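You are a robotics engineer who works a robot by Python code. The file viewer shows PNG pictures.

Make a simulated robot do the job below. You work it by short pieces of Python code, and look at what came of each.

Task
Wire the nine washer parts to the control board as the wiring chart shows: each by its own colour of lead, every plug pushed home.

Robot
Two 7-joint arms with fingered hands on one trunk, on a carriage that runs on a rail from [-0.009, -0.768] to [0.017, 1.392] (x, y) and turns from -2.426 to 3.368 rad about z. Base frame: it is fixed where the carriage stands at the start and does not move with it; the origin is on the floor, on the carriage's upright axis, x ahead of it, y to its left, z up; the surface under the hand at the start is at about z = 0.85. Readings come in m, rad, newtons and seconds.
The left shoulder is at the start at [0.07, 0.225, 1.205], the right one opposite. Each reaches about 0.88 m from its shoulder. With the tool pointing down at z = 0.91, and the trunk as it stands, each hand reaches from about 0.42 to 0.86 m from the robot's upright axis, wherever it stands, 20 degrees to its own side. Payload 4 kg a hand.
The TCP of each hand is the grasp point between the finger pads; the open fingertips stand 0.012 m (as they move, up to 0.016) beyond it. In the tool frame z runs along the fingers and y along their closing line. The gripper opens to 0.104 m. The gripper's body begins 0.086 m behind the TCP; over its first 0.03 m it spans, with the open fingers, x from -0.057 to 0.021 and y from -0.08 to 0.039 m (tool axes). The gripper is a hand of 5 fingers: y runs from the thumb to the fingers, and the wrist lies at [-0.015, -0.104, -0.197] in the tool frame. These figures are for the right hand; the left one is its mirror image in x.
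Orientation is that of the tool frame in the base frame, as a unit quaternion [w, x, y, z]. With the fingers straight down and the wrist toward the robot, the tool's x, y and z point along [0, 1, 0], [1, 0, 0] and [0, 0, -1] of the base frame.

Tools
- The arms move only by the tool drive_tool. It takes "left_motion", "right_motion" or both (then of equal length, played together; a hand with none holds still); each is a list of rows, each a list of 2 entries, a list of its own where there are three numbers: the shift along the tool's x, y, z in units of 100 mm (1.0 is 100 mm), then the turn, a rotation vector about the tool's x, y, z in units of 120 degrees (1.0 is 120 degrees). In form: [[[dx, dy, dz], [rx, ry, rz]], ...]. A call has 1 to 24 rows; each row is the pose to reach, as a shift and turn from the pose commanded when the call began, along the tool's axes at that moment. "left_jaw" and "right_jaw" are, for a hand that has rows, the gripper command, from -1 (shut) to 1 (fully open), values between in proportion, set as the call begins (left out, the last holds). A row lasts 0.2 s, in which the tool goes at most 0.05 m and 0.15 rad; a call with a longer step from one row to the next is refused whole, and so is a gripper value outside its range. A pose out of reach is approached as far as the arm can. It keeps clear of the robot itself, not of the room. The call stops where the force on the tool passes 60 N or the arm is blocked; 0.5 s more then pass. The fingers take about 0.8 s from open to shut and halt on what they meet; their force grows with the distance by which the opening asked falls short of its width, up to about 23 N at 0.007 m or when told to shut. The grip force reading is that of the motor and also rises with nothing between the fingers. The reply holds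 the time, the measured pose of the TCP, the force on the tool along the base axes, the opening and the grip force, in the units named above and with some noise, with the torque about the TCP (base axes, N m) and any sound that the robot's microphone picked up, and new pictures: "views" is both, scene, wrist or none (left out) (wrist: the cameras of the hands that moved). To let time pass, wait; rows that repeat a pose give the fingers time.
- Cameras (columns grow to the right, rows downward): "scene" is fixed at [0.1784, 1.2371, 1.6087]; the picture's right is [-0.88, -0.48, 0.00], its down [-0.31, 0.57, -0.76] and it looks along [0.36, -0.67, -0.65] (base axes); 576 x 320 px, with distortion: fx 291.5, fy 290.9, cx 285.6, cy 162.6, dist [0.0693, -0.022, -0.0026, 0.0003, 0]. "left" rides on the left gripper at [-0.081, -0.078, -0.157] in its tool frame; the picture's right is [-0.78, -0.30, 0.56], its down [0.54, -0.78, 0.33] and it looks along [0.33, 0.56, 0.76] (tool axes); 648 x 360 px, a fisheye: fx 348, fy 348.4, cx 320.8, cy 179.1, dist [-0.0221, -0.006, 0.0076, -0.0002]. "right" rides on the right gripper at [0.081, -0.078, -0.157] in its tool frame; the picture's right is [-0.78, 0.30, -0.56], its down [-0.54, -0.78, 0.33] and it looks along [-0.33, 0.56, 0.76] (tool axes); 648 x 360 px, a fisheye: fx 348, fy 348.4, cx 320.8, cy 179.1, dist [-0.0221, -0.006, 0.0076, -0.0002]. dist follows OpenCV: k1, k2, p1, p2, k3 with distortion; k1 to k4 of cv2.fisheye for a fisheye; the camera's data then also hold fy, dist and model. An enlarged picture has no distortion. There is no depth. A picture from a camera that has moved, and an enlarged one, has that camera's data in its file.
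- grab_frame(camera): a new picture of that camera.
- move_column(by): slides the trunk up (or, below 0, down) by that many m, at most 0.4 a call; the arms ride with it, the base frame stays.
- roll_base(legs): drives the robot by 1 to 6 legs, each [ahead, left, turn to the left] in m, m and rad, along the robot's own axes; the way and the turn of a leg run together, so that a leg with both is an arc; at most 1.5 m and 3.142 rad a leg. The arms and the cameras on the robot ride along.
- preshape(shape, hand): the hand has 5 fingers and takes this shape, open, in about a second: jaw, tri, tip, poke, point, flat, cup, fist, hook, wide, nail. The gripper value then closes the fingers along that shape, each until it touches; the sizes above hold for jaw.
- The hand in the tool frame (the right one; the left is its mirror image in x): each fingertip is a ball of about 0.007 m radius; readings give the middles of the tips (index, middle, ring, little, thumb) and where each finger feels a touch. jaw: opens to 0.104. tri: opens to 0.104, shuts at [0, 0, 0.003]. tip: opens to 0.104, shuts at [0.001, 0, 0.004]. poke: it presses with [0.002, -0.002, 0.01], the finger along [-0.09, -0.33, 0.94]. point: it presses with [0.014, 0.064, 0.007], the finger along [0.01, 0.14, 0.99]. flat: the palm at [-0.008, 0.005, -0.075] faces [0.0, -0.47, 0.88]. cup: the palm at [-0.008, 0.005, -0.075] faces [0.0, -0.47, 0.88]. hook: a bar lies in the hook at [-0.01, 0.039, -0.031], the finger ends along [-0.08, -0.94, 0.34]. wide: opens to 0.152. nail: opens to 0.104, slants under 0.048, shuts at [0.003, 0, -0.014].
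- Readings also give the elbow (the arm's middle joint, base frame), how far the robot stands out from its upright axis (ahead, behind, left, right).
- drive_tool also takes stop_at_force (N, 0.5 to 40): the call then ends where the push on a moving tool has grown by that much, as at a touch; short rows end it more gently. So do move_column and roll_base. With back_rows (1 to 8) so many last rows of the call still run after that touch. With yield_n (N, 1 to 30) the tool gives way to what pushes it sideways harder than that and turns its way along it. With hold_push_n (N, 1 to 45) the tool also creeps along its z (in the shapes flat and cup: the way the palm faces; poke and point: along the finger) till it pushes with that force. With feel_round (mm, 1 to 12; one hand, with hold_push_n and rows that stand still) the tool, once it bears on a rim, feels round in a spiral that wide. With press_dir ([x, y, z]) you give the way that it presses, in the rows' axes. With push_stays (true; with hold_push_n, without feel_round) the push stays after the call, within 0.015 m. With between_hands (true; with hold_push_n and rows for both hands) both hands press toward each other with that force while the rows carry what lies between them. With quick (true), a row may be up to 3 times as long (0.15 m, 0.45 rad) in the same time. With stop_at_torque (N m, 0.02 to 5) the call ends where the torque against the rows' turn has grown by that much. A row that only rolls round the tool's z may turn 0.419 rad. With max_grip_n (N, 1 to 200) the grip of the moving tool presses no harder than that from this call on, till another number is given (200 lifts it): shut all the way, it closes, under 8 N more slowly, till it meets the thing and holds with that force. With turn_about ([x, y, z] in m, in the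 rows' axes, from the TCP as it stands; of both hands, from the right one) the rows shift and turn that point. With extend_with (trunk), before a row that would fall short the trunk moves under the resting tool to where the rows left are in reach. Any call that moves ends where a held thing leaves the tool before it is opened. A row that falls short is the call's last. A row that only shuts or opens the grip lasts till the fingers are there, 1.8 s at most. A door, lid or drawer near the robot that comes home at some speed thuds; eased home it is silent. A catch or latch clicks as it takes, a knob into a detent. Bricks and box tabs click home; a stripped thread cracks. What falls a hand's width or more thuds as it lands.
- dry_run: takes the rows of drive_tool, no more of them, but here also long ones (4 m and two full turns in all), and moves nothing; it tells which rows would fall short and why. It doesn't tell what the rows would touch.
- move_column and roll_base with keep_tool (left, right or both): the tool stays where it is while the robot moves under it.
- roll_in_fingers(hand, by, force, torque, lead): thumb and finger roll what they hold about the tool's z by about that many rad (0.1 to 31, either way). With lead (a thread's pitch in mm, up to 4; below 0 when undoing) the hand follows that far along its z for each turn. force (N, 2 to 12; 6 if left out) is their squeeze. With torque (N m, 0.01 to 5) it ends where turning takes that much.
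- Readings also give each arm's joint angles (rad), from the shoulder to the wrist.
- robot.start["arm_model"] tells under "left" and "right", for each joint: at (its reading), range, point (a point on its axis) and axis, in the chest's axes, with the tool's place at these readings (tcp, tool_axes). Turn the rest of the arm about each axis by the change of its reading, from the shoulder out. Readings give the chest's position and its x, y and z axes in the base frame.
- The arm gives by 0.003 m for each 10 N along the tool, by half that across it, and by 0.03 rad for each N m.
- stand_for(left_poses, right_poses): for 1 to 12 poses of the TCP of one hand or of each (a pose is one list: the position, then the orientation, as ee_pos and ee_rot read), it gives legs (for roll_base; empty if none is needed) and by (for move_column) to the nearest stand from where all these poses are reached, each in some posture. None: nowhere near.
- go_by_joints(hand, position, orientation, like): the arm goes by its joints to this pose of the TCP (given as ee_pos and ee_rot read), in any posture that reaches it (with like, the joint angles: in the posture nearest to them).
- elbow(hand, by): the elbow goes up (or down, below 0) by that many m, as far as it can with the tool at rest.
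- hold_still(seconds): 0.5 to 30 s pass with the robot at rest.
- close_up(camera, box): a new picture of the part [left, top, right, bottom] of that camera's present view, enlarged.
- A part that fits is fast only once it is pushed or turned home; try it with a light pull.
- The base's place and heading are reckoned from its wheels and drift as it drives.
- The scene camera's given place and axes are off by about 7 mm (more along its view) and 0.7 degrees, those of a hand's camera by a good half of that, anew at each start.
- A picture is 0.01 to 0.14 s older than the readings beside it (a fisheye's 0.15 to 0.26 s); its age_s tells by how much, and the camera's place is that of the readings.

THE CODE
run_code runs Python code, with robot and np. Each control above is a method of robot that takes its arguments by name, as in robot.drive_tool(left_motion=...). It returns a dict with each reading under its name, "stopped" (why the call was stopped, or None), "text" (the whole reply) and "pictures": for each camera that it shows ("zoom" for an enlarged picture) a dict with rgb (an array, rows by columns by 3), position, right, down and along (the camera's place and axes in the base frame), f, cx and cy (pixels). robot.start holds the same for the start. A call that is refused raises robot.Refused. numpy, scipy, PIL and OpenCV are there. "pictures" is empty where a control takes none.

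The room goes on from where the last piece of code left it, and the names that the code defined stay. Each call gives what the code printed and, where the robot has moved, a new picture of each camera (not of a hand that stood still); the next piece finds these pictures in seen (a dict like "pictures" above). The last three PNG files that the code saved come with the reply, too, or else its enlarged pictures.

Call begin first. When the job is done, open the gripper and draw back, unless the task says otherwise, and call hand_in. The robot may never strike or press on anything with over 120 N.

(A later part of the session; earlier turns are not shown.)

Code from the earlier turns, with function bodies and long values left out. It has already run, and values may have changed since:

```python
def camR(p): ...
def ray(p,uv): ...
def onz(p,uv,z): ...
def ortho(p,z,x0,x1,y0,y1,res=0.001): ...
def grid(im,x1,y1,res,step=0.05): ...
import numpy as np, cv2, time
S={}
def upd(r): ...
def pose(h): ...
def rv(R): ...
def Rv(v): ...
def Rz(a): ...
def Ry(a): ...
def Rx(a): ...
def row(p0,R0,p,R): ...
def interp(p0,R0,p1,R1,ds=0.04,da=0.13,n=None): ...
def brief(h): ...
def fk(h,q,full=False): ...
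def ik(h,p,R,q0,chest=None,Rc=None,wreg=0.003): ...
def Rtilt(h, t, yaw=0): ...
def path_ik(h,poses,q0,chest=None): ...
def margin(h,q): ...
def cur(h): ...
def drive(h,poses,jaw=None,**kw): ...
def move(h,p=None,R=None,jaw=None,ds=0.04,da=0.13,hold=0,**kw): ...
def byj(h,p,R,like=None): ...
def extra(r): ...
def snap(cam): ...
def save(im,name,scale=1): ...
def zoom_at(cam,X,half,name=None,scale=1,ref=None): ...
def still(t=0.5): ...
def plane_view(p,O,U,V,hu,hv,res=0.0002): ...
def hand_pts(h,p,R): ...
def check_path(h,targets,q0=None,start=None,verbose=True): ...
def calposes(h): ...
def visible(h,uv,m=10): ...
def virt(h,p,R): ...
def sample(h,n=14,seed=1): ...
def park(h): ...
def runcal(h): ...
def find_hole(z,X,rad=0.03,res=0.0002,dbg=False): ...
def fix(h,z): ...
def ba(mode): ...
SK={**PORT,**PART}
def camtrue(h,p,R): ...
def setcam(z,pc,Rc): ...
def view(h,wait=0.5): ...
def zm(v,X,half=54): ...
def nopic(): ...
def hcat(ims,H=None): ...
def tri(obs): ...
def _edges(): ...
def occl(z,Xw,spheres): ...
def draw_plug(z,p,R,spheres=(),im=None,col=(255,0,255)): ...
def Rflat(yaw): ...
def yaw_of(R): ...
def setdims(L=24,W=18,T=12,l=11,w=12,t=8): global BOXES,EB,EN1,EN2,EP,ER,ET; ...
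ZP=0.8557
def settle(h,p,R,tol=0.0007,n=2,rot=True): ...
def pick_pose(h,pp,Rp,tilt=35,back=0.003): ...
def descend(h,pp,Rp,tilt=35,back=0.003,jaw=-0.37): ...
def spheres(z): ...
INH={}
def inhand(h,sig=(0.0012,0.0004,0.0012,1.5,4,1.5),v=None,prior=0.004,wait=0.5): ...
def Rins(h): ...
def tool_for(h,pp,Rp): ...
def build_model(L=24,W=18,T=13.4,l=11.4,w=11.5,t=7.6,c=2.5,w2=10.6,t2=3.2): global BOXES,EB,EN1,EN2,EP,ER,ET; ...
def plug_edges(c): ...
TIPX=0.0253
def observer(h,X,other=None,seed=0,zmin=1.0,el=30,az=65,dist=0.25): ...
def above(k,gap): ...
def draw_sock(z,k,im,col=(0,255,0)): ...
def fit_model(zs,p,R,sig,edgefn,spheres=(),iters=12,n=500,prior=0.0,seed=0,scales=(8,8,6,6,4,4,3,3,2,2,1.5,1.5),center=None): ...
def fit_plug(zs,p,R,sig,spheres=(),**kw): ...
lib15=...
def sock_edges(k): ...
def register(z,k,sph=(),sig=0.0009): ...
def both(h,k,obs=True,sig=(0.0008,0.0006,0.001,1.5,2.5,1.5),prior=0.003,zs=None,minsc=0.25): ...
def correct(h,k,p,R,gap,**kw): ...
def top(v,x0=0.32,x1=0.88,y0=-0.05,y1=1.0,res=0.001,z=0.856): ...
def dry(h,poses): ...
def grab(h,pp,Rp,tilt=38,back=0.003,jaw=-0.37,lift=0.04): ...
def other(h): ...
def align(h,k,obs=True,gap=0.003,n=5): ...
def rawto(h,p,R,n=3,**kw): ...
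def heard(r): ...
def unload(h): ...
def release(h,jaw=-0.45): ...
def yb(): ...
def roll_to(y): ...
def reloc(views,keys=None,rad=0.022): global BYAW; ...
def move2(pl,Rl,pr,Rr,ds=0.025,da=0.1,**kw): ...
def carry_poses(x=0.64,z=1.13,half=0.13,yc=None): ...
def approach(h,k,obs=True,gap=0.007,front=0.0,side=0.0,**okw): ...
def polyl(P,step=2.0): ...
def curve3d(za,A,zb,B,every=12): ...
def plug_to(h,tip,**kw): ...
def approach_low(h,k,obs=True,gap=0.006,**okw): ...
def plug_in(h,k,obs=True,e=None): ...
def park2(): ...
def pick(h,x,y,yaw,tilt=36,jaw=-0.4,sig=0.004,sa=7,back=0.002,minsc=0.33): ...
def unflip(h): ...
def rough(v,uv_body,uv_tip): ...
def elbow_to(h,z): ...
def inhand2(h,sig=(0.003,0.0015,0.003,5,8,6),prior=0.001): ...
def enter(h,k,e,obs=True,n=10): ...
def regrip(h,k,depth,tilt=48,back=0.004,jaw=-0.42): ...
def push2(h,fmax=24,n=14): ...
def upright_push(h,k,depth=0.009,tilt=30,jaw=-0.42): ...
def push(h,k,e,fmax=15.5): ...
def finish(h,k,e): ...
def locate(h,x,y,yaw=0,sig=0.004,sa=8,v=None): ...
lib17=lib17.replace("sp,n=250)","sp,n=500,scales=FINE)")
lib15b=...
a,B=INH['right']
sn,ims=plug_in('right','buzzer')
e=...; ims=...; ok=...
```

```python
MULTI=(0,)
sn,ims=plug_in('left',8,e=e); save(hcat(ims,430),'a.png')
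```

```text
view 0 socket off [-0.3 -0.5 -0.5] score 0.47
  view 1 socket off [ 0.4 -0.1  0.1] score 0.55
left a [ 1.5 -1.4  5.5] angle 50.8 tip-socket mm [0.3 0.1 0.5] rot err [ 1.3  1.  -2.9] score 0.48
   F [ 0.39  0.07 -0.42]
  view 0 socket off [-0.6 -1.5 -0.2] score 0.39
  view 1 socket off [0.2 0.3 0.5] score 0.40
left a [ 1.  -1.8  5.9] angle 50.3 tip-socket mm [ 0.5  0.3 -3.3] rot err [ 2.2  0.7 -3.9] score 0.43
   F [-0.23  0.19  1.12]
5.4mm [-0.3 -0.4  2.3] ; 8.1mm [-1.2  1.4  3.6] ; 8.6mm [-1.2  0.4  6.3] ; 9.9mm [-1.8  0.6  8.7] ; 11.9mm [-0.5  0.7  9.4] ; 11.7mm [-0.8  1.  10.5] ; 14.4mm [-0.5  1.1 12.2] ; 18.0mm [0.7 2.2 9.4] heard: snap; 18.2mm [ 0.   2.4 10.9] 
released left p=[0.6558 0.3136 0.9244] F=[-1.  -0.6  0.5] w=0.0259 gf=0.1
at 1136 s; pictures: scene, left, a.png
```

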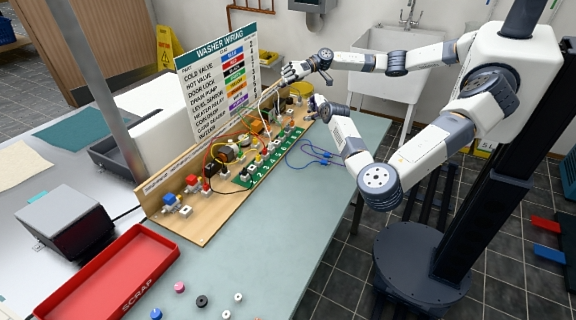

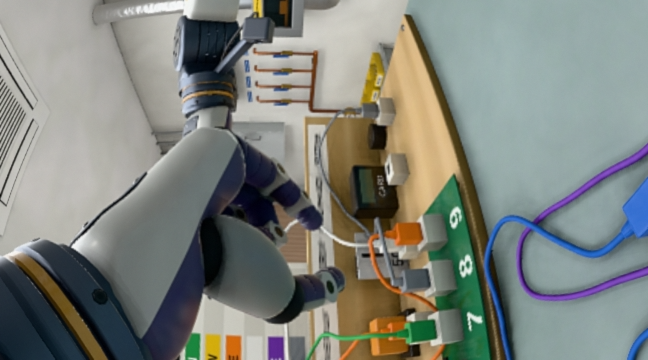

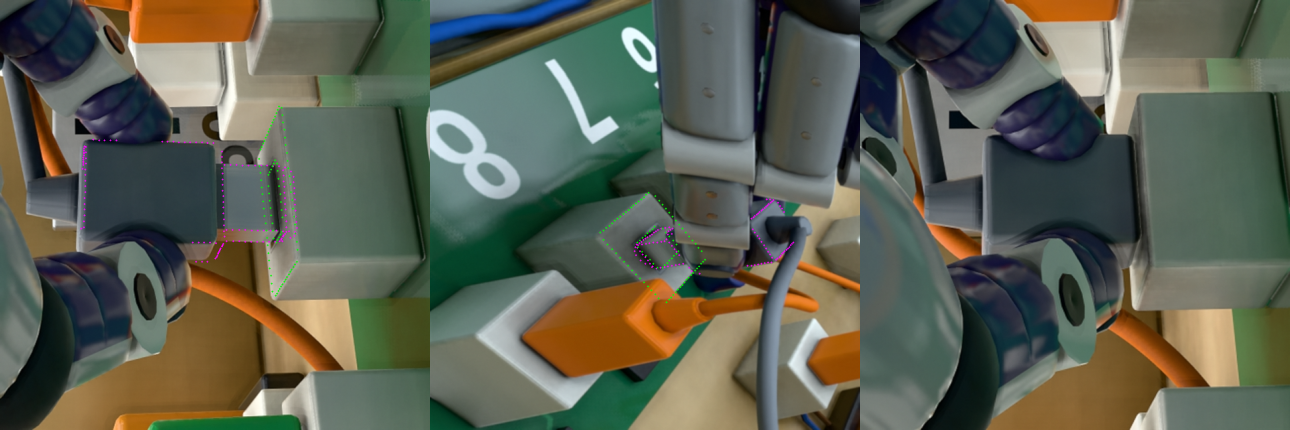

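```python
move('right',[0.60,0.08,1.13],Rtilt('right',30,20)); park2(); unflip('left'); unflip('right'); roll_to(0.39)
move('right',jaw=-0.55,hold=3); move('left',jaw=-0.55,hold=3); print(S['right_fingertips'][0],S['right_fingertips'][4],S['left_fingertips'][0],S['left_fingertips'][4])
lib17=lib17.replace("""    r=move(h,pn,Rn,ds=0.004,stop_at_force=4,hold=1)""","""    v=view(h); z=zm(v,pp,60); p2,R2,sc=fit_plug([z],pp,Rp,[0.0008,0.0008,0,0,0,1],spheres(v),n=400,scales=FINE)
    if sc>0.3: pp,Rp=p2,R2; p,R=pick_pose(h,pp,Rp,tilt,back)
    e=p-v['tp'][0]; print('fine',(e*1000).round(1)); pn=pn+np.array([e[0],e[1],0])*0.8
    move(h,pn+[0,0,0.010],Rn,ds=0.01)
    r=move(h,pn,Rn,ds=0.004,stop_at_force=4,hold=1)"""); exec(lib17)
ok,ims=pick('right',0.489,0.350,7,back=0.0025,sig=0.003,sa=4,jaw=-0.55)
save(hcat(ims,430),'a.png')
```

```text
left p=[0.4505 0.554  1.1268] F=[ 0.1 -0.2 -0.6] w=0.0259 gf=0.0 [ 1.17  1.41 -0.84  1.8  -1.02  1.5   1.96]
right p=[ 0.4493 -0.1658  1.1316] F=[-0.4  0.4  0. ] w=0.0284 gf=0.0 [ 1.42  1.43 -1.12  1.81 -0.98  1.47  1.95] 
base [0.0062, 0.3905, 0.001] None 
[0.0008, 0.0173, 0.0039] [0.0004, -0.0198, 0.0038] [0.0004, 0.0179, 0.0047] [-0.0001, -0.0191, 0.0025]
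plug [0.4877 0.3512 0.8557] yaw 9.4 score 0.56
re-seen [-0.6  0.7  0. ] yaw 9.5 score 0.59
fine [  0.1  -0.4 -11.4]
STOPPED: stopped in row 4 (right hand): the force on the tool changed by as much as was asked; the commanded pose now lies on the row's line, as far along as the tool got
at pick, off [-0.6 -1.1  2.5] [0.3, -0.17, 3.47] [None, None, None, None, [-0.0051, -0.0217, 0.0103]]
right p=[0.4902 0.3512 0.901 ] F=[-0.1  0.3 -0.8] w=0.0148 gf=10.3 right_touch: [[-0.0001, 0.0089, 0.0035], -, -, -, [0.0008, -0.008, 0.0033]]
right in hand [-0.4419  1.0805  6.7715] X [ 0.806 -0.03   0.591] angle 53.8 change mm [ 0.3 -1.2 -0.7] deg [ 1.7 -0.   1.6] score 0.57
[ 1.19  0.3  -1.43  0.99 -1.03  1.56  2.24]
at 1160 s; pictures: scene, right, left, a.png
```

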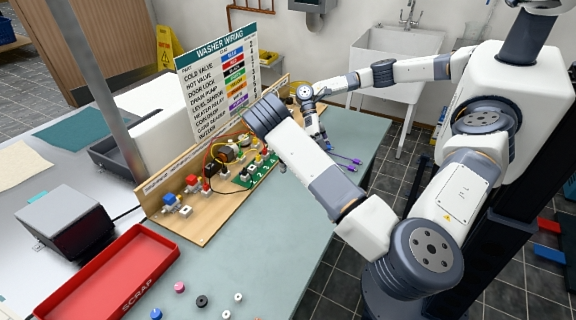

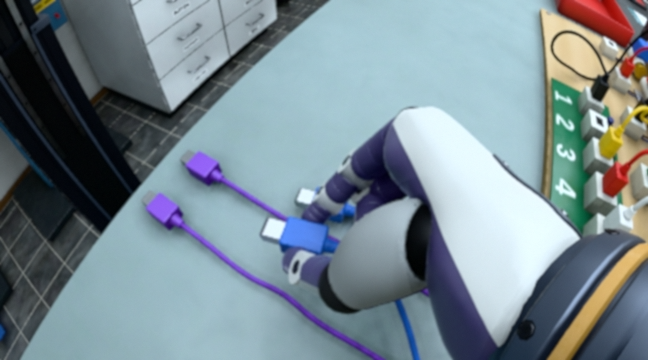

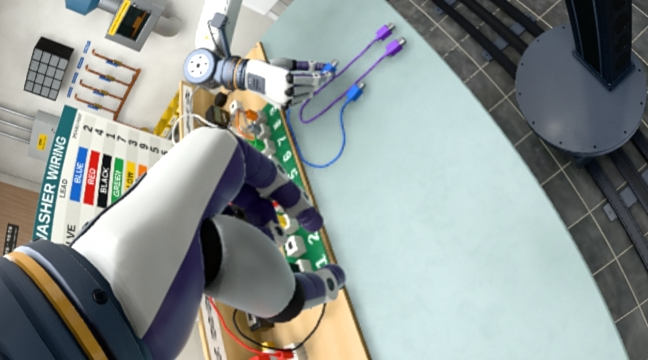

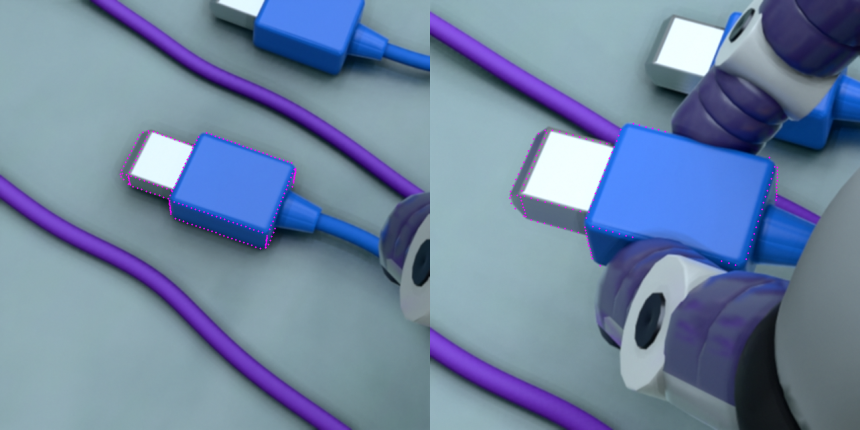

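```python
move('right',[0.51,0.27,0.94],ds=0.02)
v=view('left'); pp,Rp,sc,im=locate('left',0.481,0.398,7,v=v,sig=0.004,sa=8)
ok,ims=pick('left',pp[0],pp[1],yaw_of(Rp),back=0.0025,sig=0.003,sa=5,jaw=-0.55)
if ok:
    move2([0.50,0.48,1.02],None,[0.50,0.28,1.02],None,ds=0.02)
    move2(*carry_poses(x=0.61,z=1.2,half=0.15))
save(hcat([im]+ims,400),'a.png')
```

```text
plug [0.4804 0.3962 0.8557] yaw 3.8 score 0.54
plug [0.4799 0.3975 0.8557] yaw 2.7 score 0.59
re-seen [ 0.3 -0.5  0. ] yaw 2.7 score 0.57
fine [  1.2  -0.3 -12.1]
STOPPED: stopped in row 4 (left hand): the force on the tool changed by as much as was asked; the commanded pose now lies on the row's line, as far along as the tool got
at pick, off [ 0.2 -1.9  4.4] [-0.81, 0.9, 4.83] [[-0.0007, 0.01, 0.0034], None, None, None, [0.0025, -0.007, 0.0015]]
left p=[0.4859 0.3974 0.9016] F=[0.3 0.3 0.5] w=0.0107 gf=22.9 left_touch: [[0.0003, 0.0097, 0.0046], -, -, -, [0.0, -0.0086, 0.0025]] | right_touch: [[0.0006, 0.0098, 0.0039], -, -, -, [0.0012, -0.0081, 0.0024]]
left in hand [-1.0134 -0.8351  6.1347] X [-0.793 -0.034  0.609] angle 52.5 change mm [0.1 2.2 2.5] deg [ 0.   1.5 -1.9] score 0.43
[ 1.06  0.35 -1.23  1.16 -1.2   1.43  2.5 ]
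left p=[0.5011 0.4812 1.0187] F=[ 0.4  0.2 -0.4] w=0.0107 gf=23.6 [ 1.21  0.54 -1.14  1.29 -1.07  1.62  2.58]
right p=[0.4957 0.2817 1.023 ] F=[ 0.5  0.9 -0.6] w=0.0142 gf=9.7 [ 1.35  0.49 -1.36  1.18 -0.93  1.71  2.36] 
left p=[0.606  0.5415 1.2022] F=[ 0.3 -0.9 -0.1] w=0.0107 gf=23.6 [ 1.3   0.95 -0.92  1.97 -1.77  0.96  2.25]
right p=[0.6029 0.24   1.2051] F=[ 0.4  0.2 -1.4] w=0.0137 gf=9.9 [ 1.46  0.99 -1.12  1.98 -1.73  0.84  2.27]
at 1185 s; pictures: scene, right, left, a.png
```

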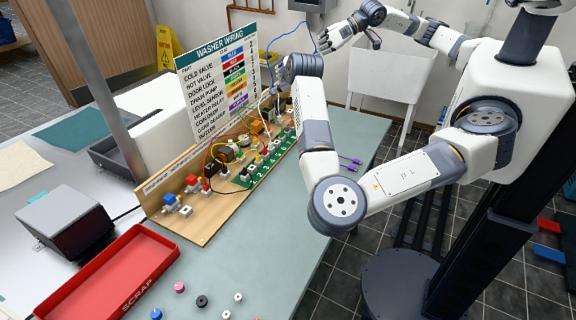

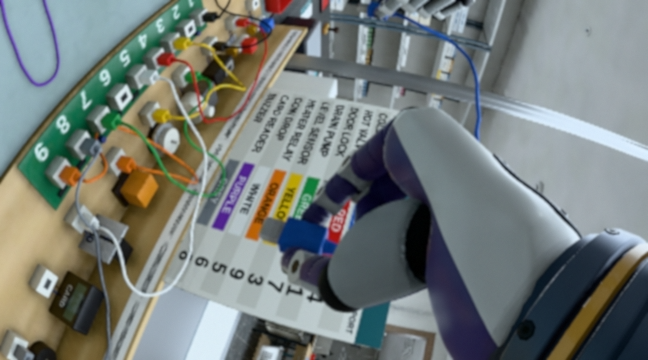

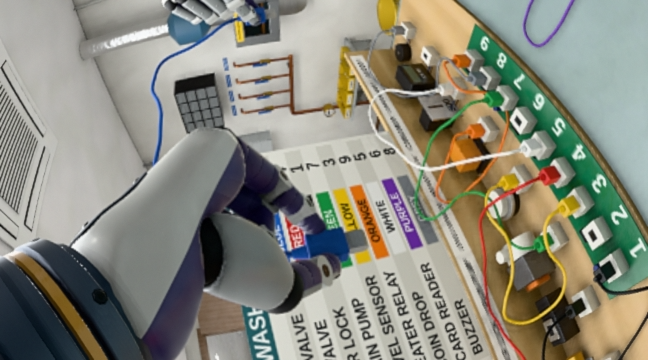

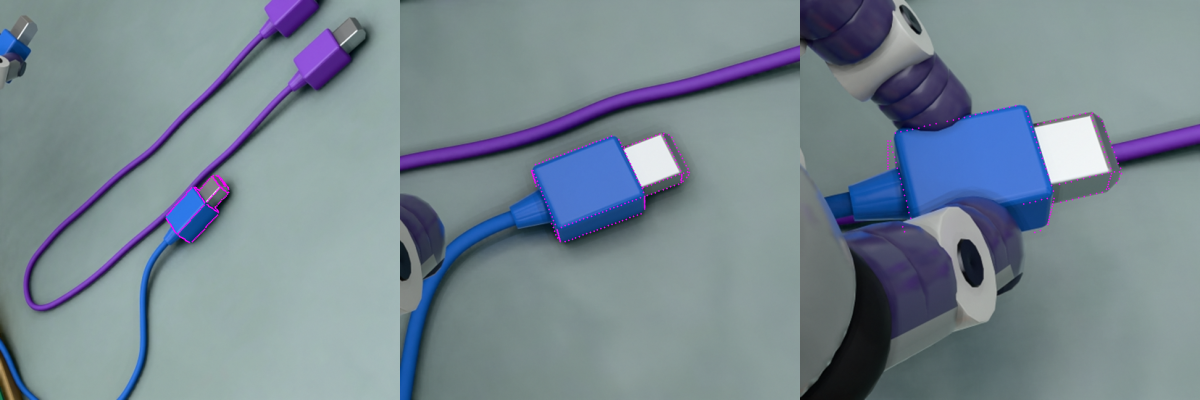

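```python
roll_to(0.73); move2(*carry_poses(x=0.67,z=1.10,half=0.15))
vl=view('left'); vr=view('right',0); reloc([vl,vr])
X=np.array([0.87,0.8,0.945]); lab=plane_view(zm(vl,X,130),X,[0,-1,0],[0,0,-1],0.12,0.07,0.0005)
ims0=inhand2('left',sig=(0.0015,0.001,0.0015,3,5,4),prior=0.002)
MULTI=(0,-0.0013)
approach('left','cold',front=0.02)
ok,e,ims=align('left','cold'); print(ok); save(hcat(ims+[lab],450),'a.png')
```

```text
base [0.0074, 0.7241, -0.005] None 
left p=[0.6652 0.8709 1.1066] F=[-1.3  0.7 -0.4] w=0.0107 gf=23.1 [ 1.13  0.87 -0.98  1.81 -1.85  0.78  2.09]
right p=[0.6647 0.5714 1.1032] F=[-0.1  0.2  0.1] w=0.0137 gf=10.3 [ 1.28  0.92 -1.21  1.81 -1.82  0.64  2.13] 
reloc n=3 shift mm [1.3 0.5] yaw -0.03 max resid 1.6
left a [0.1 1.1 9.4] X [-0.81  -0.078  0.582] Y [-0.063  0.997  0.045] angle 54.3 score 0.56
left in hand [0.2366 1.4627 9.8836] X [-0.808 -0.086  0.582] angle 54.2 change mm [ 0.1  0.4 -0.5] deg [-0.6  0.1 -0.5] score 0.58
left in hand [ 0.3483  1.4698 10.0688] X [-0.808 -0.079  0.584] angle 54.1 change mm [ 0.   0.  -0.2] deg [-0.5  0.1  0.4] score 0.55
left p=[0.7624 0.8501 0.9223] F=[ 0.4 -0.1  0.1] w=0.0106 gf=23.3 [0.923, 0.538, -0.993, 1.189, -1.546, 0.497, 1.367]
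  view 0 socket off [-0.5 -0.6 -0.5] score 0.67
  view 1 socket off [-1.5  0.6 -0.1] score 0.69
left a [0.2 1.2 9.8] angle 54.3 tip-socket mm [-0.8  0.5  7.6] rot err [-0.6  0.2  1.2] score 0.54
  view 0 socket off [-0.3 -0.6 -0.2] score 0.61
  view 1 socket off [-1.6  0.6 -0.1] score 0.59
left a [-0.   1.1  9.3] angle 54.3 tip-socket mm [-0.2 -0.7  2. ] rot err [-0.1  0.2  1.5] score 0.54
True
at 1203 s; pictures: scene, right, left, a.png
```

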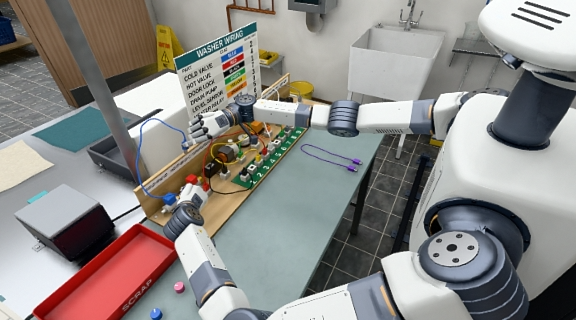

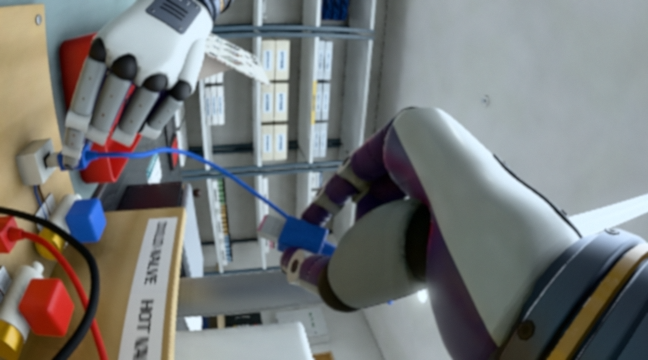

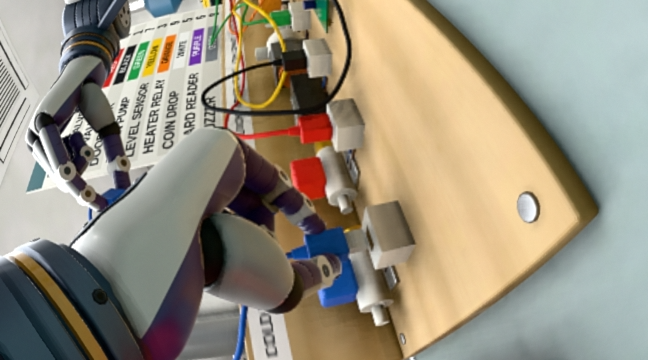

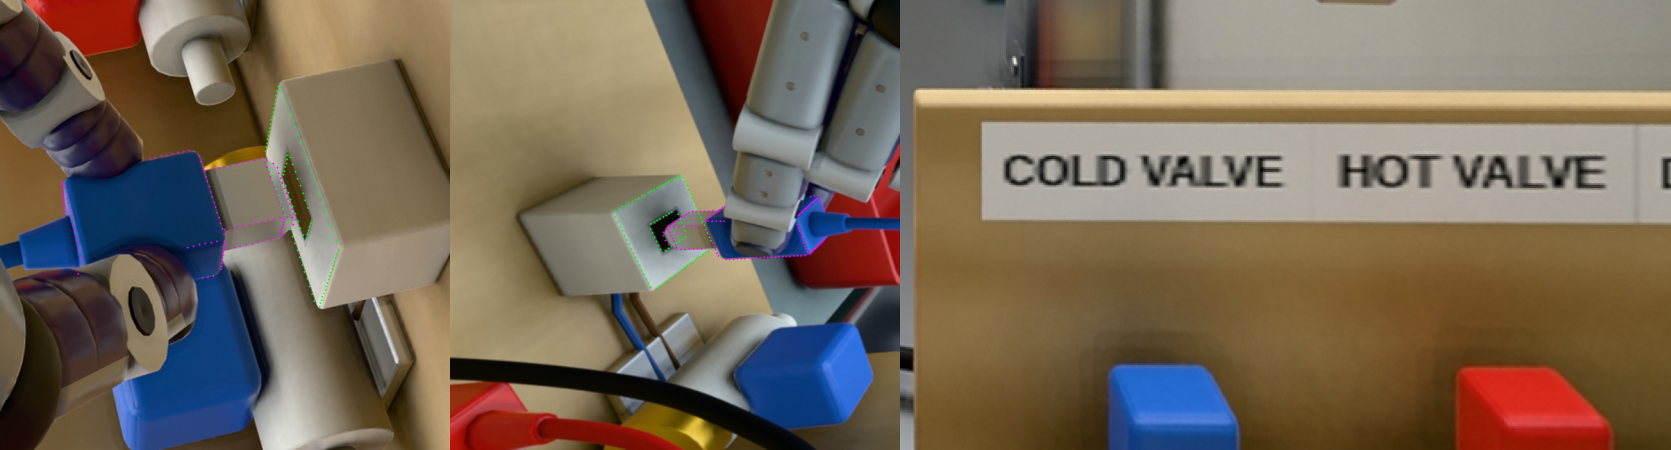

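```python
MULTI=(0,)
ok,e,ims=enter('left','cold',e)
if ok:
    sn,st=push('left','cold',e,fmax=4.5)
    p,R,zs,ims=both('left','cold'); dep=-(p+R[:,0]*TIPX-SK['cold'])[2]; print('depth',dep)
    if dep>0.0058: sn,ims=upright_push('left','cold',dep)
save(hcat(ims,430),'a.png')
```

```text
view 0 socket off [-0.5 -0.4 -1.1] score 0.58
  view 1 socket off [-1.6  0.6 -0.1] score 0.59
left a [0.  1.  9.3] angle 54.3 tip-socket mm [ 0.6 -0.3  1. ] rot err [-0.4  0.2  1.5] score 0.54
   F [ 0.2  -0.09 -0.43]
  view 0 socket off [-0.5 -0.9 -0.5] score 0.52
  view 1 socket off [-0.9  0.2 -0.2] score 0.43
left a [-0.3  0.8  8.8] angle 54.3 tip-socket mm [-0.9 -0.1 -1.1] rot err [-0.1  0.1  1.4] score 0.54
   F [0.09 0.13 0.24]
  view 0 socket off [-0.3 -0.6 -0. ] score 0.39
  view 1 socket off [-1.1 -0.6 -1.6] score 0.40
left a [0.7 1.3 9.8] angle 53.6 tip-socket mm [ 0.2 -0.9 -3. ] rot err [-0.9 -0.5  0.7] score 0.45
   F [-0.81  0.11  1.79]
4.7mm [-0.4 -0.2  3.1] ; 8.4mm [-0.7 -0.3  3.2] ; 8.5mm [-1.5 -0.9  6.1] 
  view 0 socket off [-0.5 -0.7 -0.8] score 0.42
  view 1 socket off [-0.5  0.  -0.3] score 0.43
left a [0.6 1.4 8.6] angle 54.4 tip-socket mm [-0.3  0.3 -7.3] rot err [ 0.8 -0.1  0.3] score 0.39
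depth 0.007266018962873377
regrip off [-0.5  0.4 -0.3] [0.0006, 0.0231, 0.0038] [0.0001, -0.024, 0.0022]
  view 0 socket off [-0.3 -0.5 -0.1] score 0.39
  view 1 socket off [-1.6  0.3 -0.6] score 0.46
left a [-1.6 -1.4  6.6] angle 26.9 tip-socket mm [ 1.5 -1.2 -7.3] rot err [-4.5 -3.2 -1.4] score 0.35
[[-0.0019, 0.0079, 0.0037], None, None, None, [-0.0009, -0.0101, 0.003]] [0.1, -0.26, 0.06] [-0.04, 0.02, 0.02]
2.0 z 0.9069 [0.27, -0.77, 2.3] [-0.01, -0.01, 0.06] [-0.0009, 0.008, 0.0031] [-0.0005, -0.01, 0.0032] 
4.0 z 0.9059 [-0.09, -0.53, 4.06] [0.0, -0.01, -0.01] [-0.0017, 0.0082, 0.0042] [0.0015, -0.0105, 0.0025] 
6.0 z 0.9057 [0.18, -0.02, 6.24] [0.04, -0.04, 0.02] [-0.0002, 0.008, 0.0035] [0.0005, -0.0102, 0.0033] 
8.0 z 0.9066 [0.0, -0.09, 8.12] [0.0, -0.04, 0.02] [-0.0019, 0.0076, 0.0041] [0.0016, -0.0098, 0.001] 
10.0 z 0.9062 [0.25, 0.19, 9.32] [0.03, -0.01, 0.01] [-0.0008, 0.0079, 0.0032] [0.0008, -0.01, 0.003] 
12.0 z 0.9007 [0.54, 0.31, 8.29] [0.01, -0.03, -0.01] [-0.0014, 0.0083, 0.0039] [0.0003, -0.0091, 0.0029] heard: snap
released left p=[0.7417 0.8475 0.9224] F=[-1.  -0.2 -0.2] w=0.0313 gf=0.1
at 1238 s; pictures: scene, left, a.png
```

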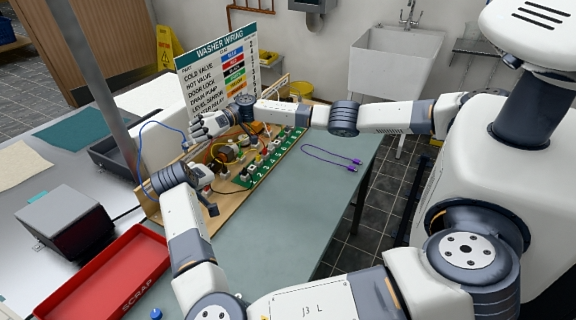

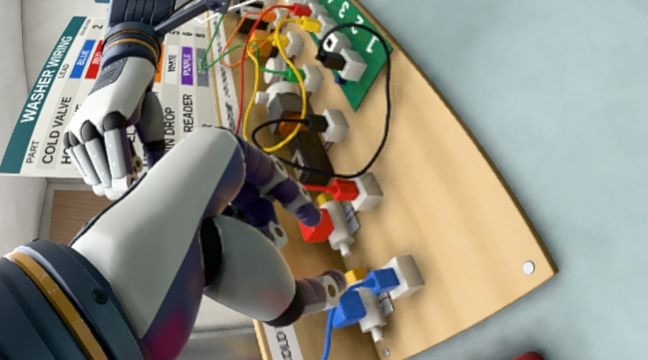

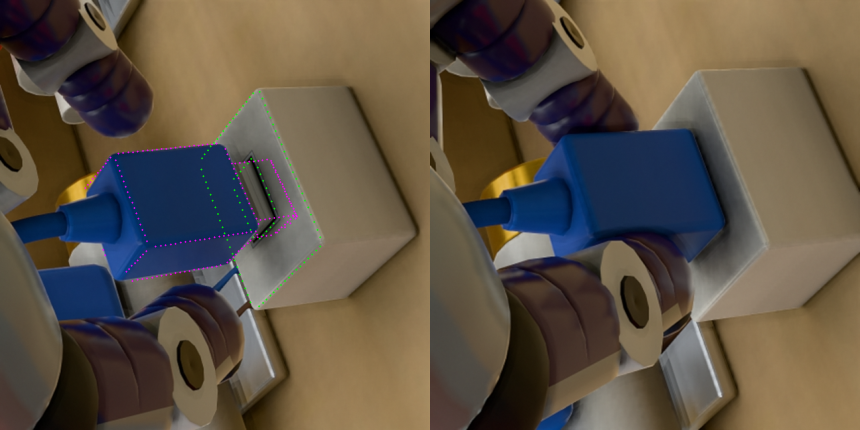

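```python
move('left',[0.60,0.90,1.08],Rtilt('left',35,-20))
p,R=tool_for('right',np.array([0.70,0.60,1.08]),Rins('right')); move('right',p,R,ds=0.025,da=0.1)
approach('right',2,front=0.03)
ok,e,ims=align('right',2); print(ok); save(hcat(ims,500),'a.png')
```

```text
right in hand [0.259  1.2334 7.4163] X [0.884 0.006 0.468] angle 62.1 change mm [ 0.9 -0.2 -0.1] deg [ 1.  -8.4 -1.7] score 0.52
right in hand [0.2047 1.1918 7.66  ] X [0.893 0.005 0.45 ] angle 63.3 change mm [ 0.1  0.  -0.2] deg [ 1.1 -1.2  0.1] score 0.55
right p=[0.6887 0.5806 0.9243] F=[0.3 0.4 0.3] w=0.0146 gf=10.3 [1.073, 0.812, -1.477, 1.573, -2.203, 0.11, 2.155]
  view 0 socket off [-0.4  0.2 -1.5] score 0.62
  view 1 socket off [-0.5 -0.7  0.7] score 0.48
right a [0.3 1.2 8.1] angle 65.1 tip-socket mm [ 0.5 -2.9  6.3] rot err [-2.3  1.7  0.2] score 0.51
  view 0 socket off [-0.5  1.4  1.4] score 0.47
  view 1 socket off [-0.7 -1.   1. ] score 0.39
right a [0.6 0.8 8. ] angle 65.8 tip-socket mm [-0.5 -2.3  1.7] rot err [-2.   1.2  1.4] score 0.54
  view 0 socket off [-0.1  0.2 -0.2] score 0.60
  view 1 socket off [-0.8 -1.1  1. ] score 0.39
right a [1.3 1.2 7.5] angle 65.5 tip-socket mm [-0.8  3.3  3.9] rot err [3.7 1.1 1.1] score 0.47
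  view 0 socket off [-0.1  0.1 -0.2] score 0.60
  view 1 socket off [-0.8 -1.1  1.1] score 0.42
right a [1.  0.9 7.6] angle 65.7 tip-socket mm [-0.6  2.   3.4] rot err [ 1.1  0.5 -0.2] score 0.49
  view 0 socket off [-0.3  0.7  0.1] score 0.60
  view 1 socket off [-0.6 -0.8  0.7] score 0.42
right a [0.5 0.5 7. ] angle 65.0 tip-socket mm [ 0.2 -1.8  3.8] rot err [-2.2 -0.3 -0. ] score 0.51
False
at 1258 s; pictures: scene, right, left, a.png
```

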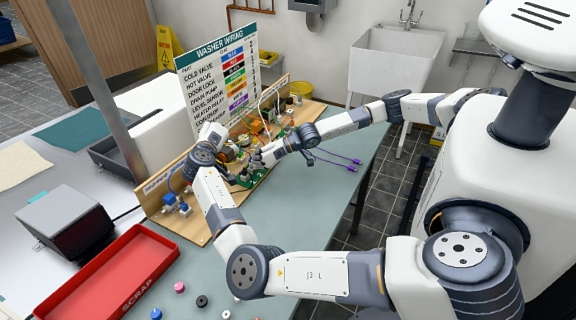

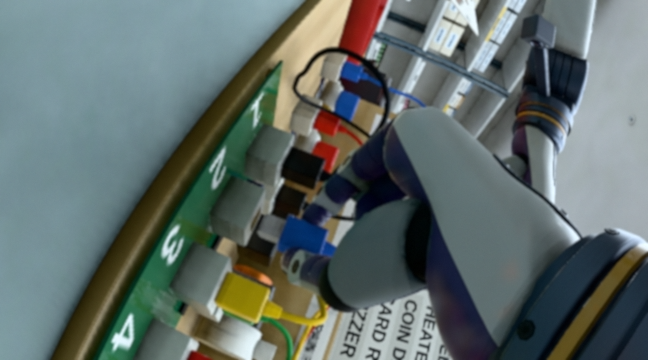

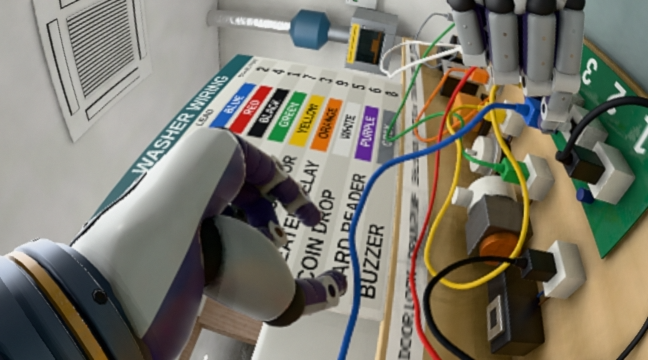

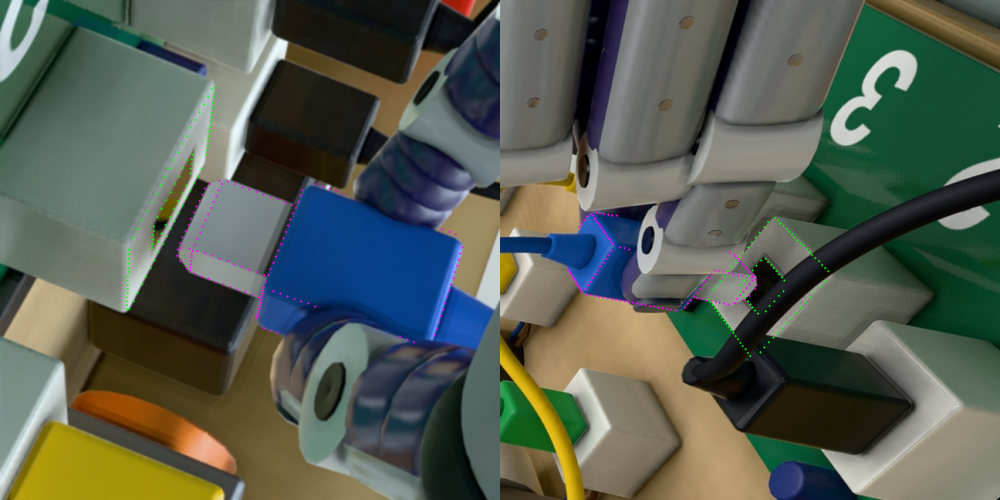

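```python
print(S['right_elbow'],S['right_joint angles'])
move('right',cur('right')[0]+[-0.004,0,0.008],ds=0.005)
elbow_to('right',max(1.03,S['right_elbow'][2]-0.06))
def align(h,k,obs=True,gap=0.003,n=7):
    for i in range(n):
        p,R,zs,ims=both(h,k,obs,sig=(0.001,0.0008,0.001,2,3,3) if i==0 else (0.0006,0.0006,0.0008,1.5,2,2))
        tip=p+R[:,0]*TIPX; e=tip-SK[k]; w=rv(R@Rins(h).T); wm=np.degrees(np.abs(w).max())
        if abs(e[0])<0.0013 and abs(e[1])<0.0009 and e[2]<gap+0.0025 and wm<3.3: return True,e,ims
        if i==n-1: break
        pc,Rc=cur(h); a,B=INH[h]; ptool=p-R@B.T@a
        dR=Rv(-w*0.6) if wm>2.8 else np.eye(3)
        g=[0.9,0.6,0.5,0.4,0.4,0.4][i]
        d=np.array([-e[0]*g,-e[1]*g,gap-e[2] if abs(gap-e[2])>0.001 else 0])
        move(h,pc+d+(dR@(ptool-tip)-(ptool-tip)),dR@Rc,ds=0.005,da=0.05,stop_at_force=4)
    return False,e,ims
ok,e,ims=align('right',2); print(ok); save(hcat(ims,450),'a.png')
```

```text
[0.2809, 0.2701, 1.0895] [0.941, 0.794, -1.311, 1.59, -2.313, 0.173, 2.14]
right elbow [0.2535, 0.2862, 1.0341] [ 0.68  0.71 -0.91  1.62 -2.07  0.38  1.69]
  view 0 socket off [-0.4  0.9 -0.2] score 0.69
  view 1 socket off [-0.7 -1.   0.9] score 0.54
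right a [0.2 0.7 7.6] angle 65.6 tip-socket mm [-3.6 -1.5 11.3] rot err [-1.9  0.3  0.3] score 0.53
  view 0 socket off [-0.3  0.3 -0.7] score 0.59
  view 1 socket off [-0.7 -1.   1. ] score 0.41
right a [0.8 0.9 7.4] angle 65.8 tip-socket mm [-1.   0.8  3. ] rot err [-1.   0.6  0. ] score 0.49
True
at 1262 s; pictures: scene, a.png
```

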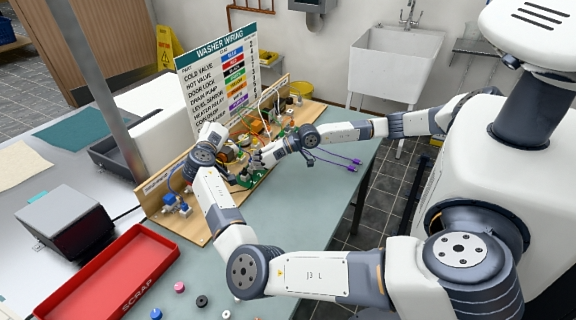

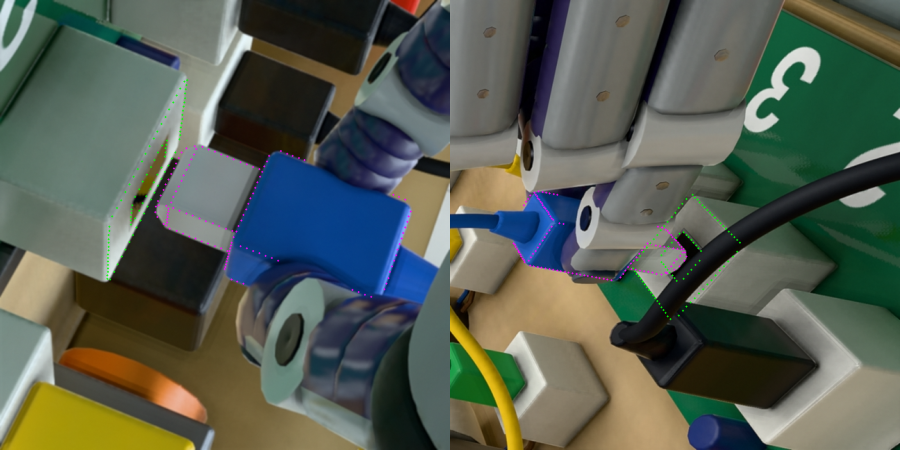

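```python
sn,ims=plug_in('right',2,e=e); save(hcat(ims,430),'a.png')
```

```text
view 0 socket off [-0.5  0.7 -1.4] score 0.47
  view 1 socket off [-1.1 -1.5  1.4] score 0.48
right a [1.  1.2 8.4] angle 65.5 tip-socket mm [ 0.6 -0.6 -0.2] rot err [-2.7  0.2 -0.1] score 0.45
   F [-0.05 -0.16  0.02]
  view 0 socket off [-0.3  0.7 -0.2] score 0.39
  view 1 socket off [-1.2 -1.8  1.7] score 0.32
right a [0.9 1.5 8. ] angle 66.5 tip-socket mm [-0.5 -1.1 -2.1] rot err [-5.1  1.2  0.6] score 0.38
   F [0.08 0.11 0.03]
  view 0 socket off [ 0.3 -0.6  0. ] score 0.33
  view 1 socket off [-1.5 -1.9  1.7] score 0.41
right a [-0.8  1.1  8.4] angle 64.0 tip-socket mm [ 0.5  1.3 -4.3] rot err [-4.2 -1.4  0.7] score 0.45
   F [-0.31 -0.04  2.32]
5.1mm [-0.2  0.   4. ] ; 8.2mm [-0.3 -0.5  4.3] ; 8.5mm [-0.8 -0.5  6.6] ; 9.4mm [-1.4  0.1  9.3] ; 10.1mm [-1.1 -0.6 12.5] ; 14.0mm [-0.6 -0.9 12.7] heard: snap; 14.3mm [-0.5 -1.3 12.9] 
released right p=[0.6581 0.5832 0.9283] F=[ 0.1 -0.5 -1. ] w=0.0262 gf=0.0
at 1281 s; pictures: scene, right, a.png
```

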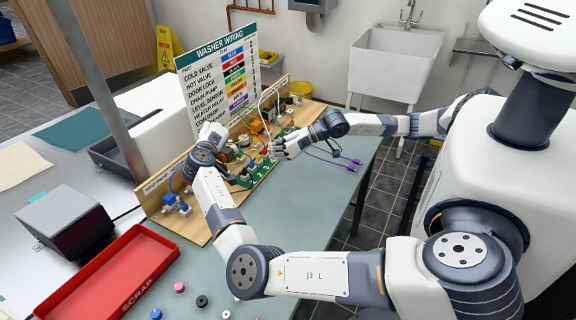

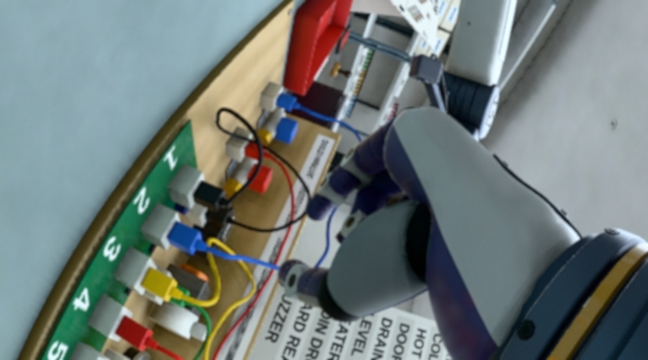

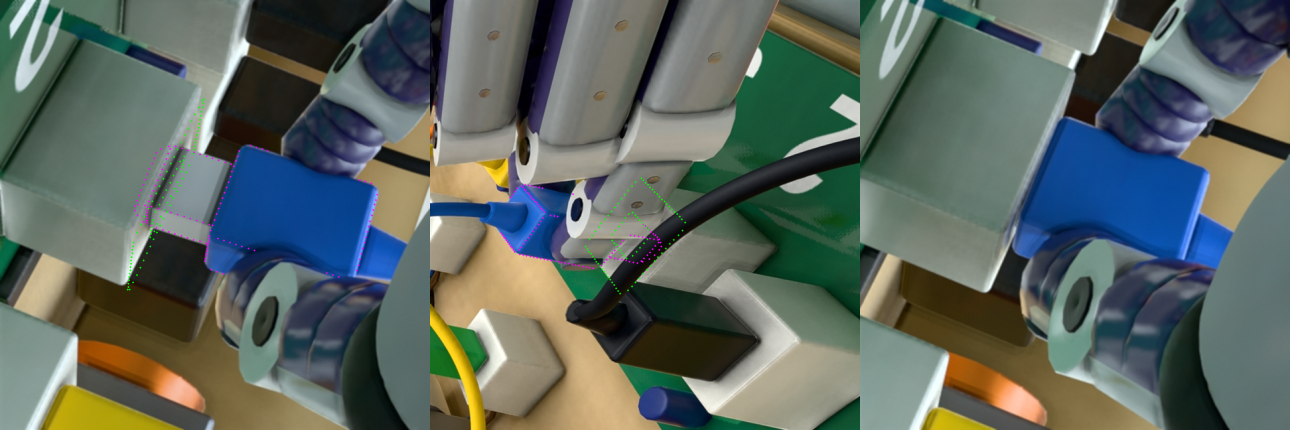

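```python
move('left',[0.58,0.80,1.13],Rtilt('left',30,-25)); park2(); unflip('left'); unflip('right'); roll_to(0.36)
for h,y in(('right',0.335),('left',0.382)):
    p,R=pick_pose(h,np.array([0.372,y,ZP]),Rflat(-7),36); check_path(h,[(p+[0.04,0,0.1],R),(p,R)])
ok,ims=pick('right',0.371,0.335,-7,back=0.0025,sig=0.004,sa=6,jaw=-0.45)
if ok: move('right',[0.40,0.24,0.93],ds=0.02)
save(hcat(ims,400),'a.png')
```

```text
left p=[0.4541 1.0852 1.1291] F=[ 0.1 -0.7 -0.3] w=0.0312 gf=0.1 [ 1.3   1.44 -1.    1.82 -0.99  1.47  1.94]
right p=[0.451  0.3665 1.131 ] F=[-0.3 -0.1  0.2] w=0.0266 gf=0.1 [ 0.85  1.31 -0.43  1.82 -1.11  1.6   2.04] 
base [0.0035, 0.3621, 0.002] None 
[0.417  0.335  0.9596] err 0.0000 marg 0.16 zmin 0.950 xmax 0.531 [ 0.87  0.5  -0.95  1.64 -1.36  1.48  2.84]
[0.377  0.335  0.8596] err 0.0000 marg 0.29 zmin 0.850 xmax 0.491 [ 0.69  0.53 -1.02  1.64 -1.47  1.35  2.71]
[0.4168 0.3808 0.9596] err 0.0000 marg 0.43 zmin 0.950 xmax 0.556 [ 1.17  0.48 -1.35  1.5  -1.07  1.42  2.58]
[0.3768 0.3808 0.8596] err 0.0000 marg 0.53 zmin 0.850 xmax 0.516 [ 1.01  0.49 -1.43  1.5  -1.18  1.29  2.48]
plug [0.3705 0.3351 0.8557] yaw -4.5 score 0.56
re-seen [-0.3  0.6  0. ] yaw -4.4 score 0.56
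fine [  1.   -1.6 -12.2]
STOPPED: stopped in row 4 (right hand): the force on the tool changed by as much as was asked; the commanded pose now lies on the row's line, as far along as the tool got
at pick, off [-0.   1.3  3. ] [-0.01, -0.03, 4.98] [None, None, None, None, [-0.0042, -0.024, 0.0118]]
right p=[0.376  0.3375 0.9004] F=[-0.4 -1.   0.4] w=0.0096 gf=10.5 right_touch: [[0.0019, 0.0085, 0.0036], -, -, -, [0.0007, -0.0099, 0.0031]]
right in hand [ 0.6791 -0.6498  7.7145] X [ 0.807 -0.058  0.587] angle 54.0 change mm [ 1.  -1.8 -0.3] deg [-0.5  0.1  3.1] score 0.55
[ 0.76  0.52 -1.01  1.69 -1.42  1.4   2.77]
at 1307 s; pictures: scene, right, left, a.png
```

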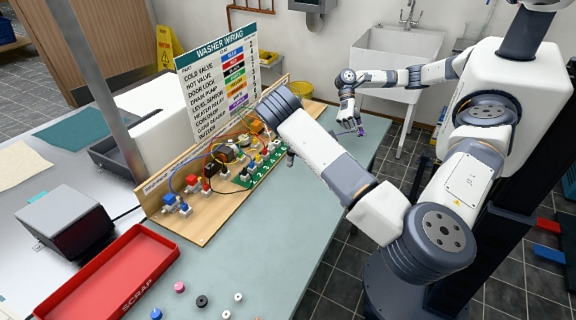

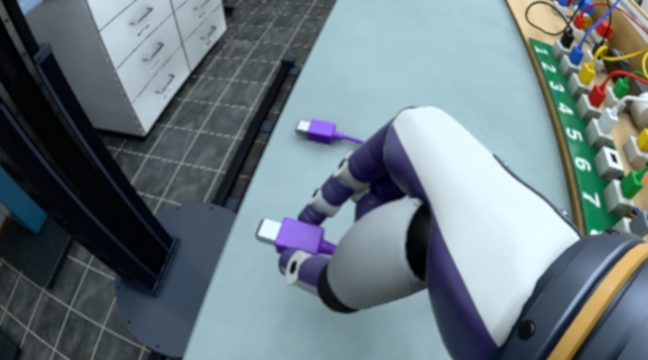

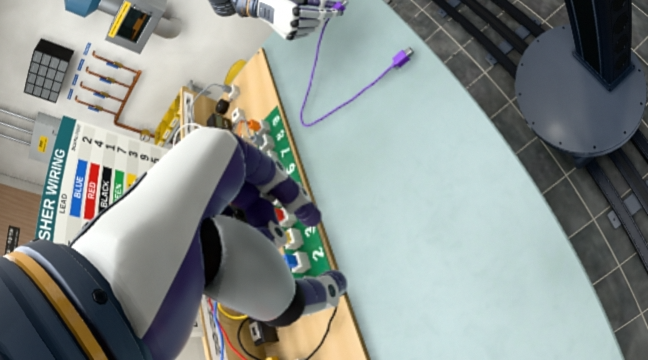

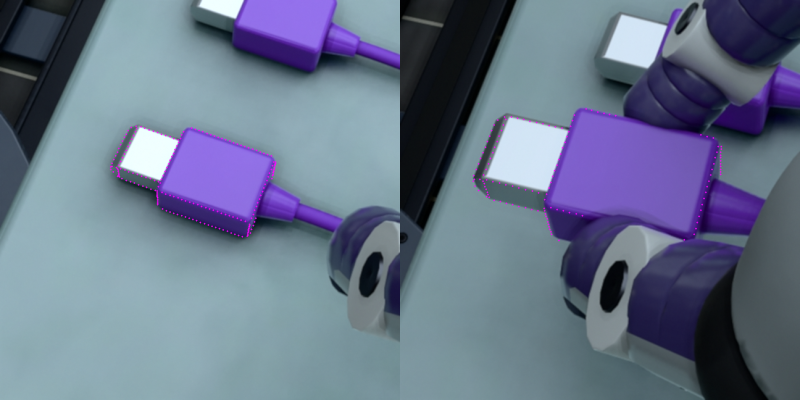

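```python
v=view('right'); x,y,yw=rough(v,(321,129),(304,125)); print(x,y,yw)
ok,ims=pick('left',x,y,yw,back=0.0025,sig=0.003,sa=6,jaw=-0.45)
if ok:
    move2([0.44,0.46,1.03],None,[0.44,0.24,1.03],None,ds=0.02)
    move2(*carry_poses(x=0.61,z=1.18,half=0.14)); roll_to(0.28)
    move2(*carry_poses(x=0.67,z=1.10,half=0.14))
    vl=view('left'); vr=view('right',0); reloc([vl,vr])
    ims+=[zm(vr,SK['card']+[0,0,0.02],70)['rgb'],zm(vl,SK[6]+[0,0,0.02],70)['rgb']]
save(hcat(ims,400),'a.png')
```

```text
0.373196832150998 0.3830688278803258 -5.350670111876411
plug [0.3747 0.3824 0.8557] yaw -5.3 score 0.60
re-seen [-0.9 -0.7  0. ] yaw -8.6 score 0.60
fine [  0.   -0.  -11.5]
STOPPED: stopped in row 4 (left hand): the force on the tool changed by as much as was asked; the commanded pose now lies on the row's line, as far along as the tool got
at pick, off [1.8 0.2 2.7] [0.22, -0.13, 1.53] [[0.0049, 0.0204, 0.0114], None, None, None, [0.005, -0.0219, 0.0112]]
left p=[0.3778 0.38   0.8996] F=[ 0.1  0.8 -0.5] w=0.0149 gf=11.0 left_touch: [[-0.0007, 0.0088, 0.0038], -, -, -, [-0.0014, -0.0093, 0.0023]] | right_touch: [[0.0011, 0.0069, 0.0039], -, -, -, [0.0016, -0.0109, 0.003]]
left in hand [-0.8644 -0.2563  8.9628] X [-0.799 -0.077  0.596] angle 53.3 change mm [ 0.   0.4 -1.5] deg [-0.2  0.5 -4.1] score 0.59
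[ 1.06  0.5  -1.4   1.56 -1.15  1.35  2.54]
left p=[0.439  0.4571 1.0299] F=[0.8 0.8 1.2] w=0.0150 gf=9.9 [ 1.27  0.61 -1.27  1.49 -0.96  1.62  2.54]
right p=[0.4397 0.2388 1.026 ] F=[-0.1 -0.5 -0.8] w=0.0107 gf=10.5 [ 0.99  0.66 -0.88  1.6  -1.16  1.66  2.75] 
left p=[0.6028 0.4997 1.1871] F=[-0.6  0.5 -0.1] w=0.0150 gf=10.3 [ 1.32  0.98 -1.03  2.01 -1.8   0.82  2.31]
right p=[0.6038 0.2223 1.1799] F=[-0.1  0.2 -0.6] w=0.0107 gf=10.3 [ 1.06  0.82 -0.69  2.03 -1.97  1.06  2.29] 
base [0.0055, 0.2779, -0.003] None 
left p=[0.6599 0.4171 1.1058] F=[-0.7 -0.4 -0.2] w=0.0150 gf=10.5 [ 1.19  0.88 -1.08  1.81 -1.84  0.68  2.14]
right p=[0.6652 0.1387 1.1026] F=[-0.8  0.5 -1.5] w=0.0112 gf=10.1 [ 0.96  0.74 -0.75  1.8  -2.    0.89  2.08] 
reloc n=4 shift mm [ 0.1 -0.4] yaw 0.01 max resid 1.0
at 1334 s; pictures: scene, right, left, a.png
```

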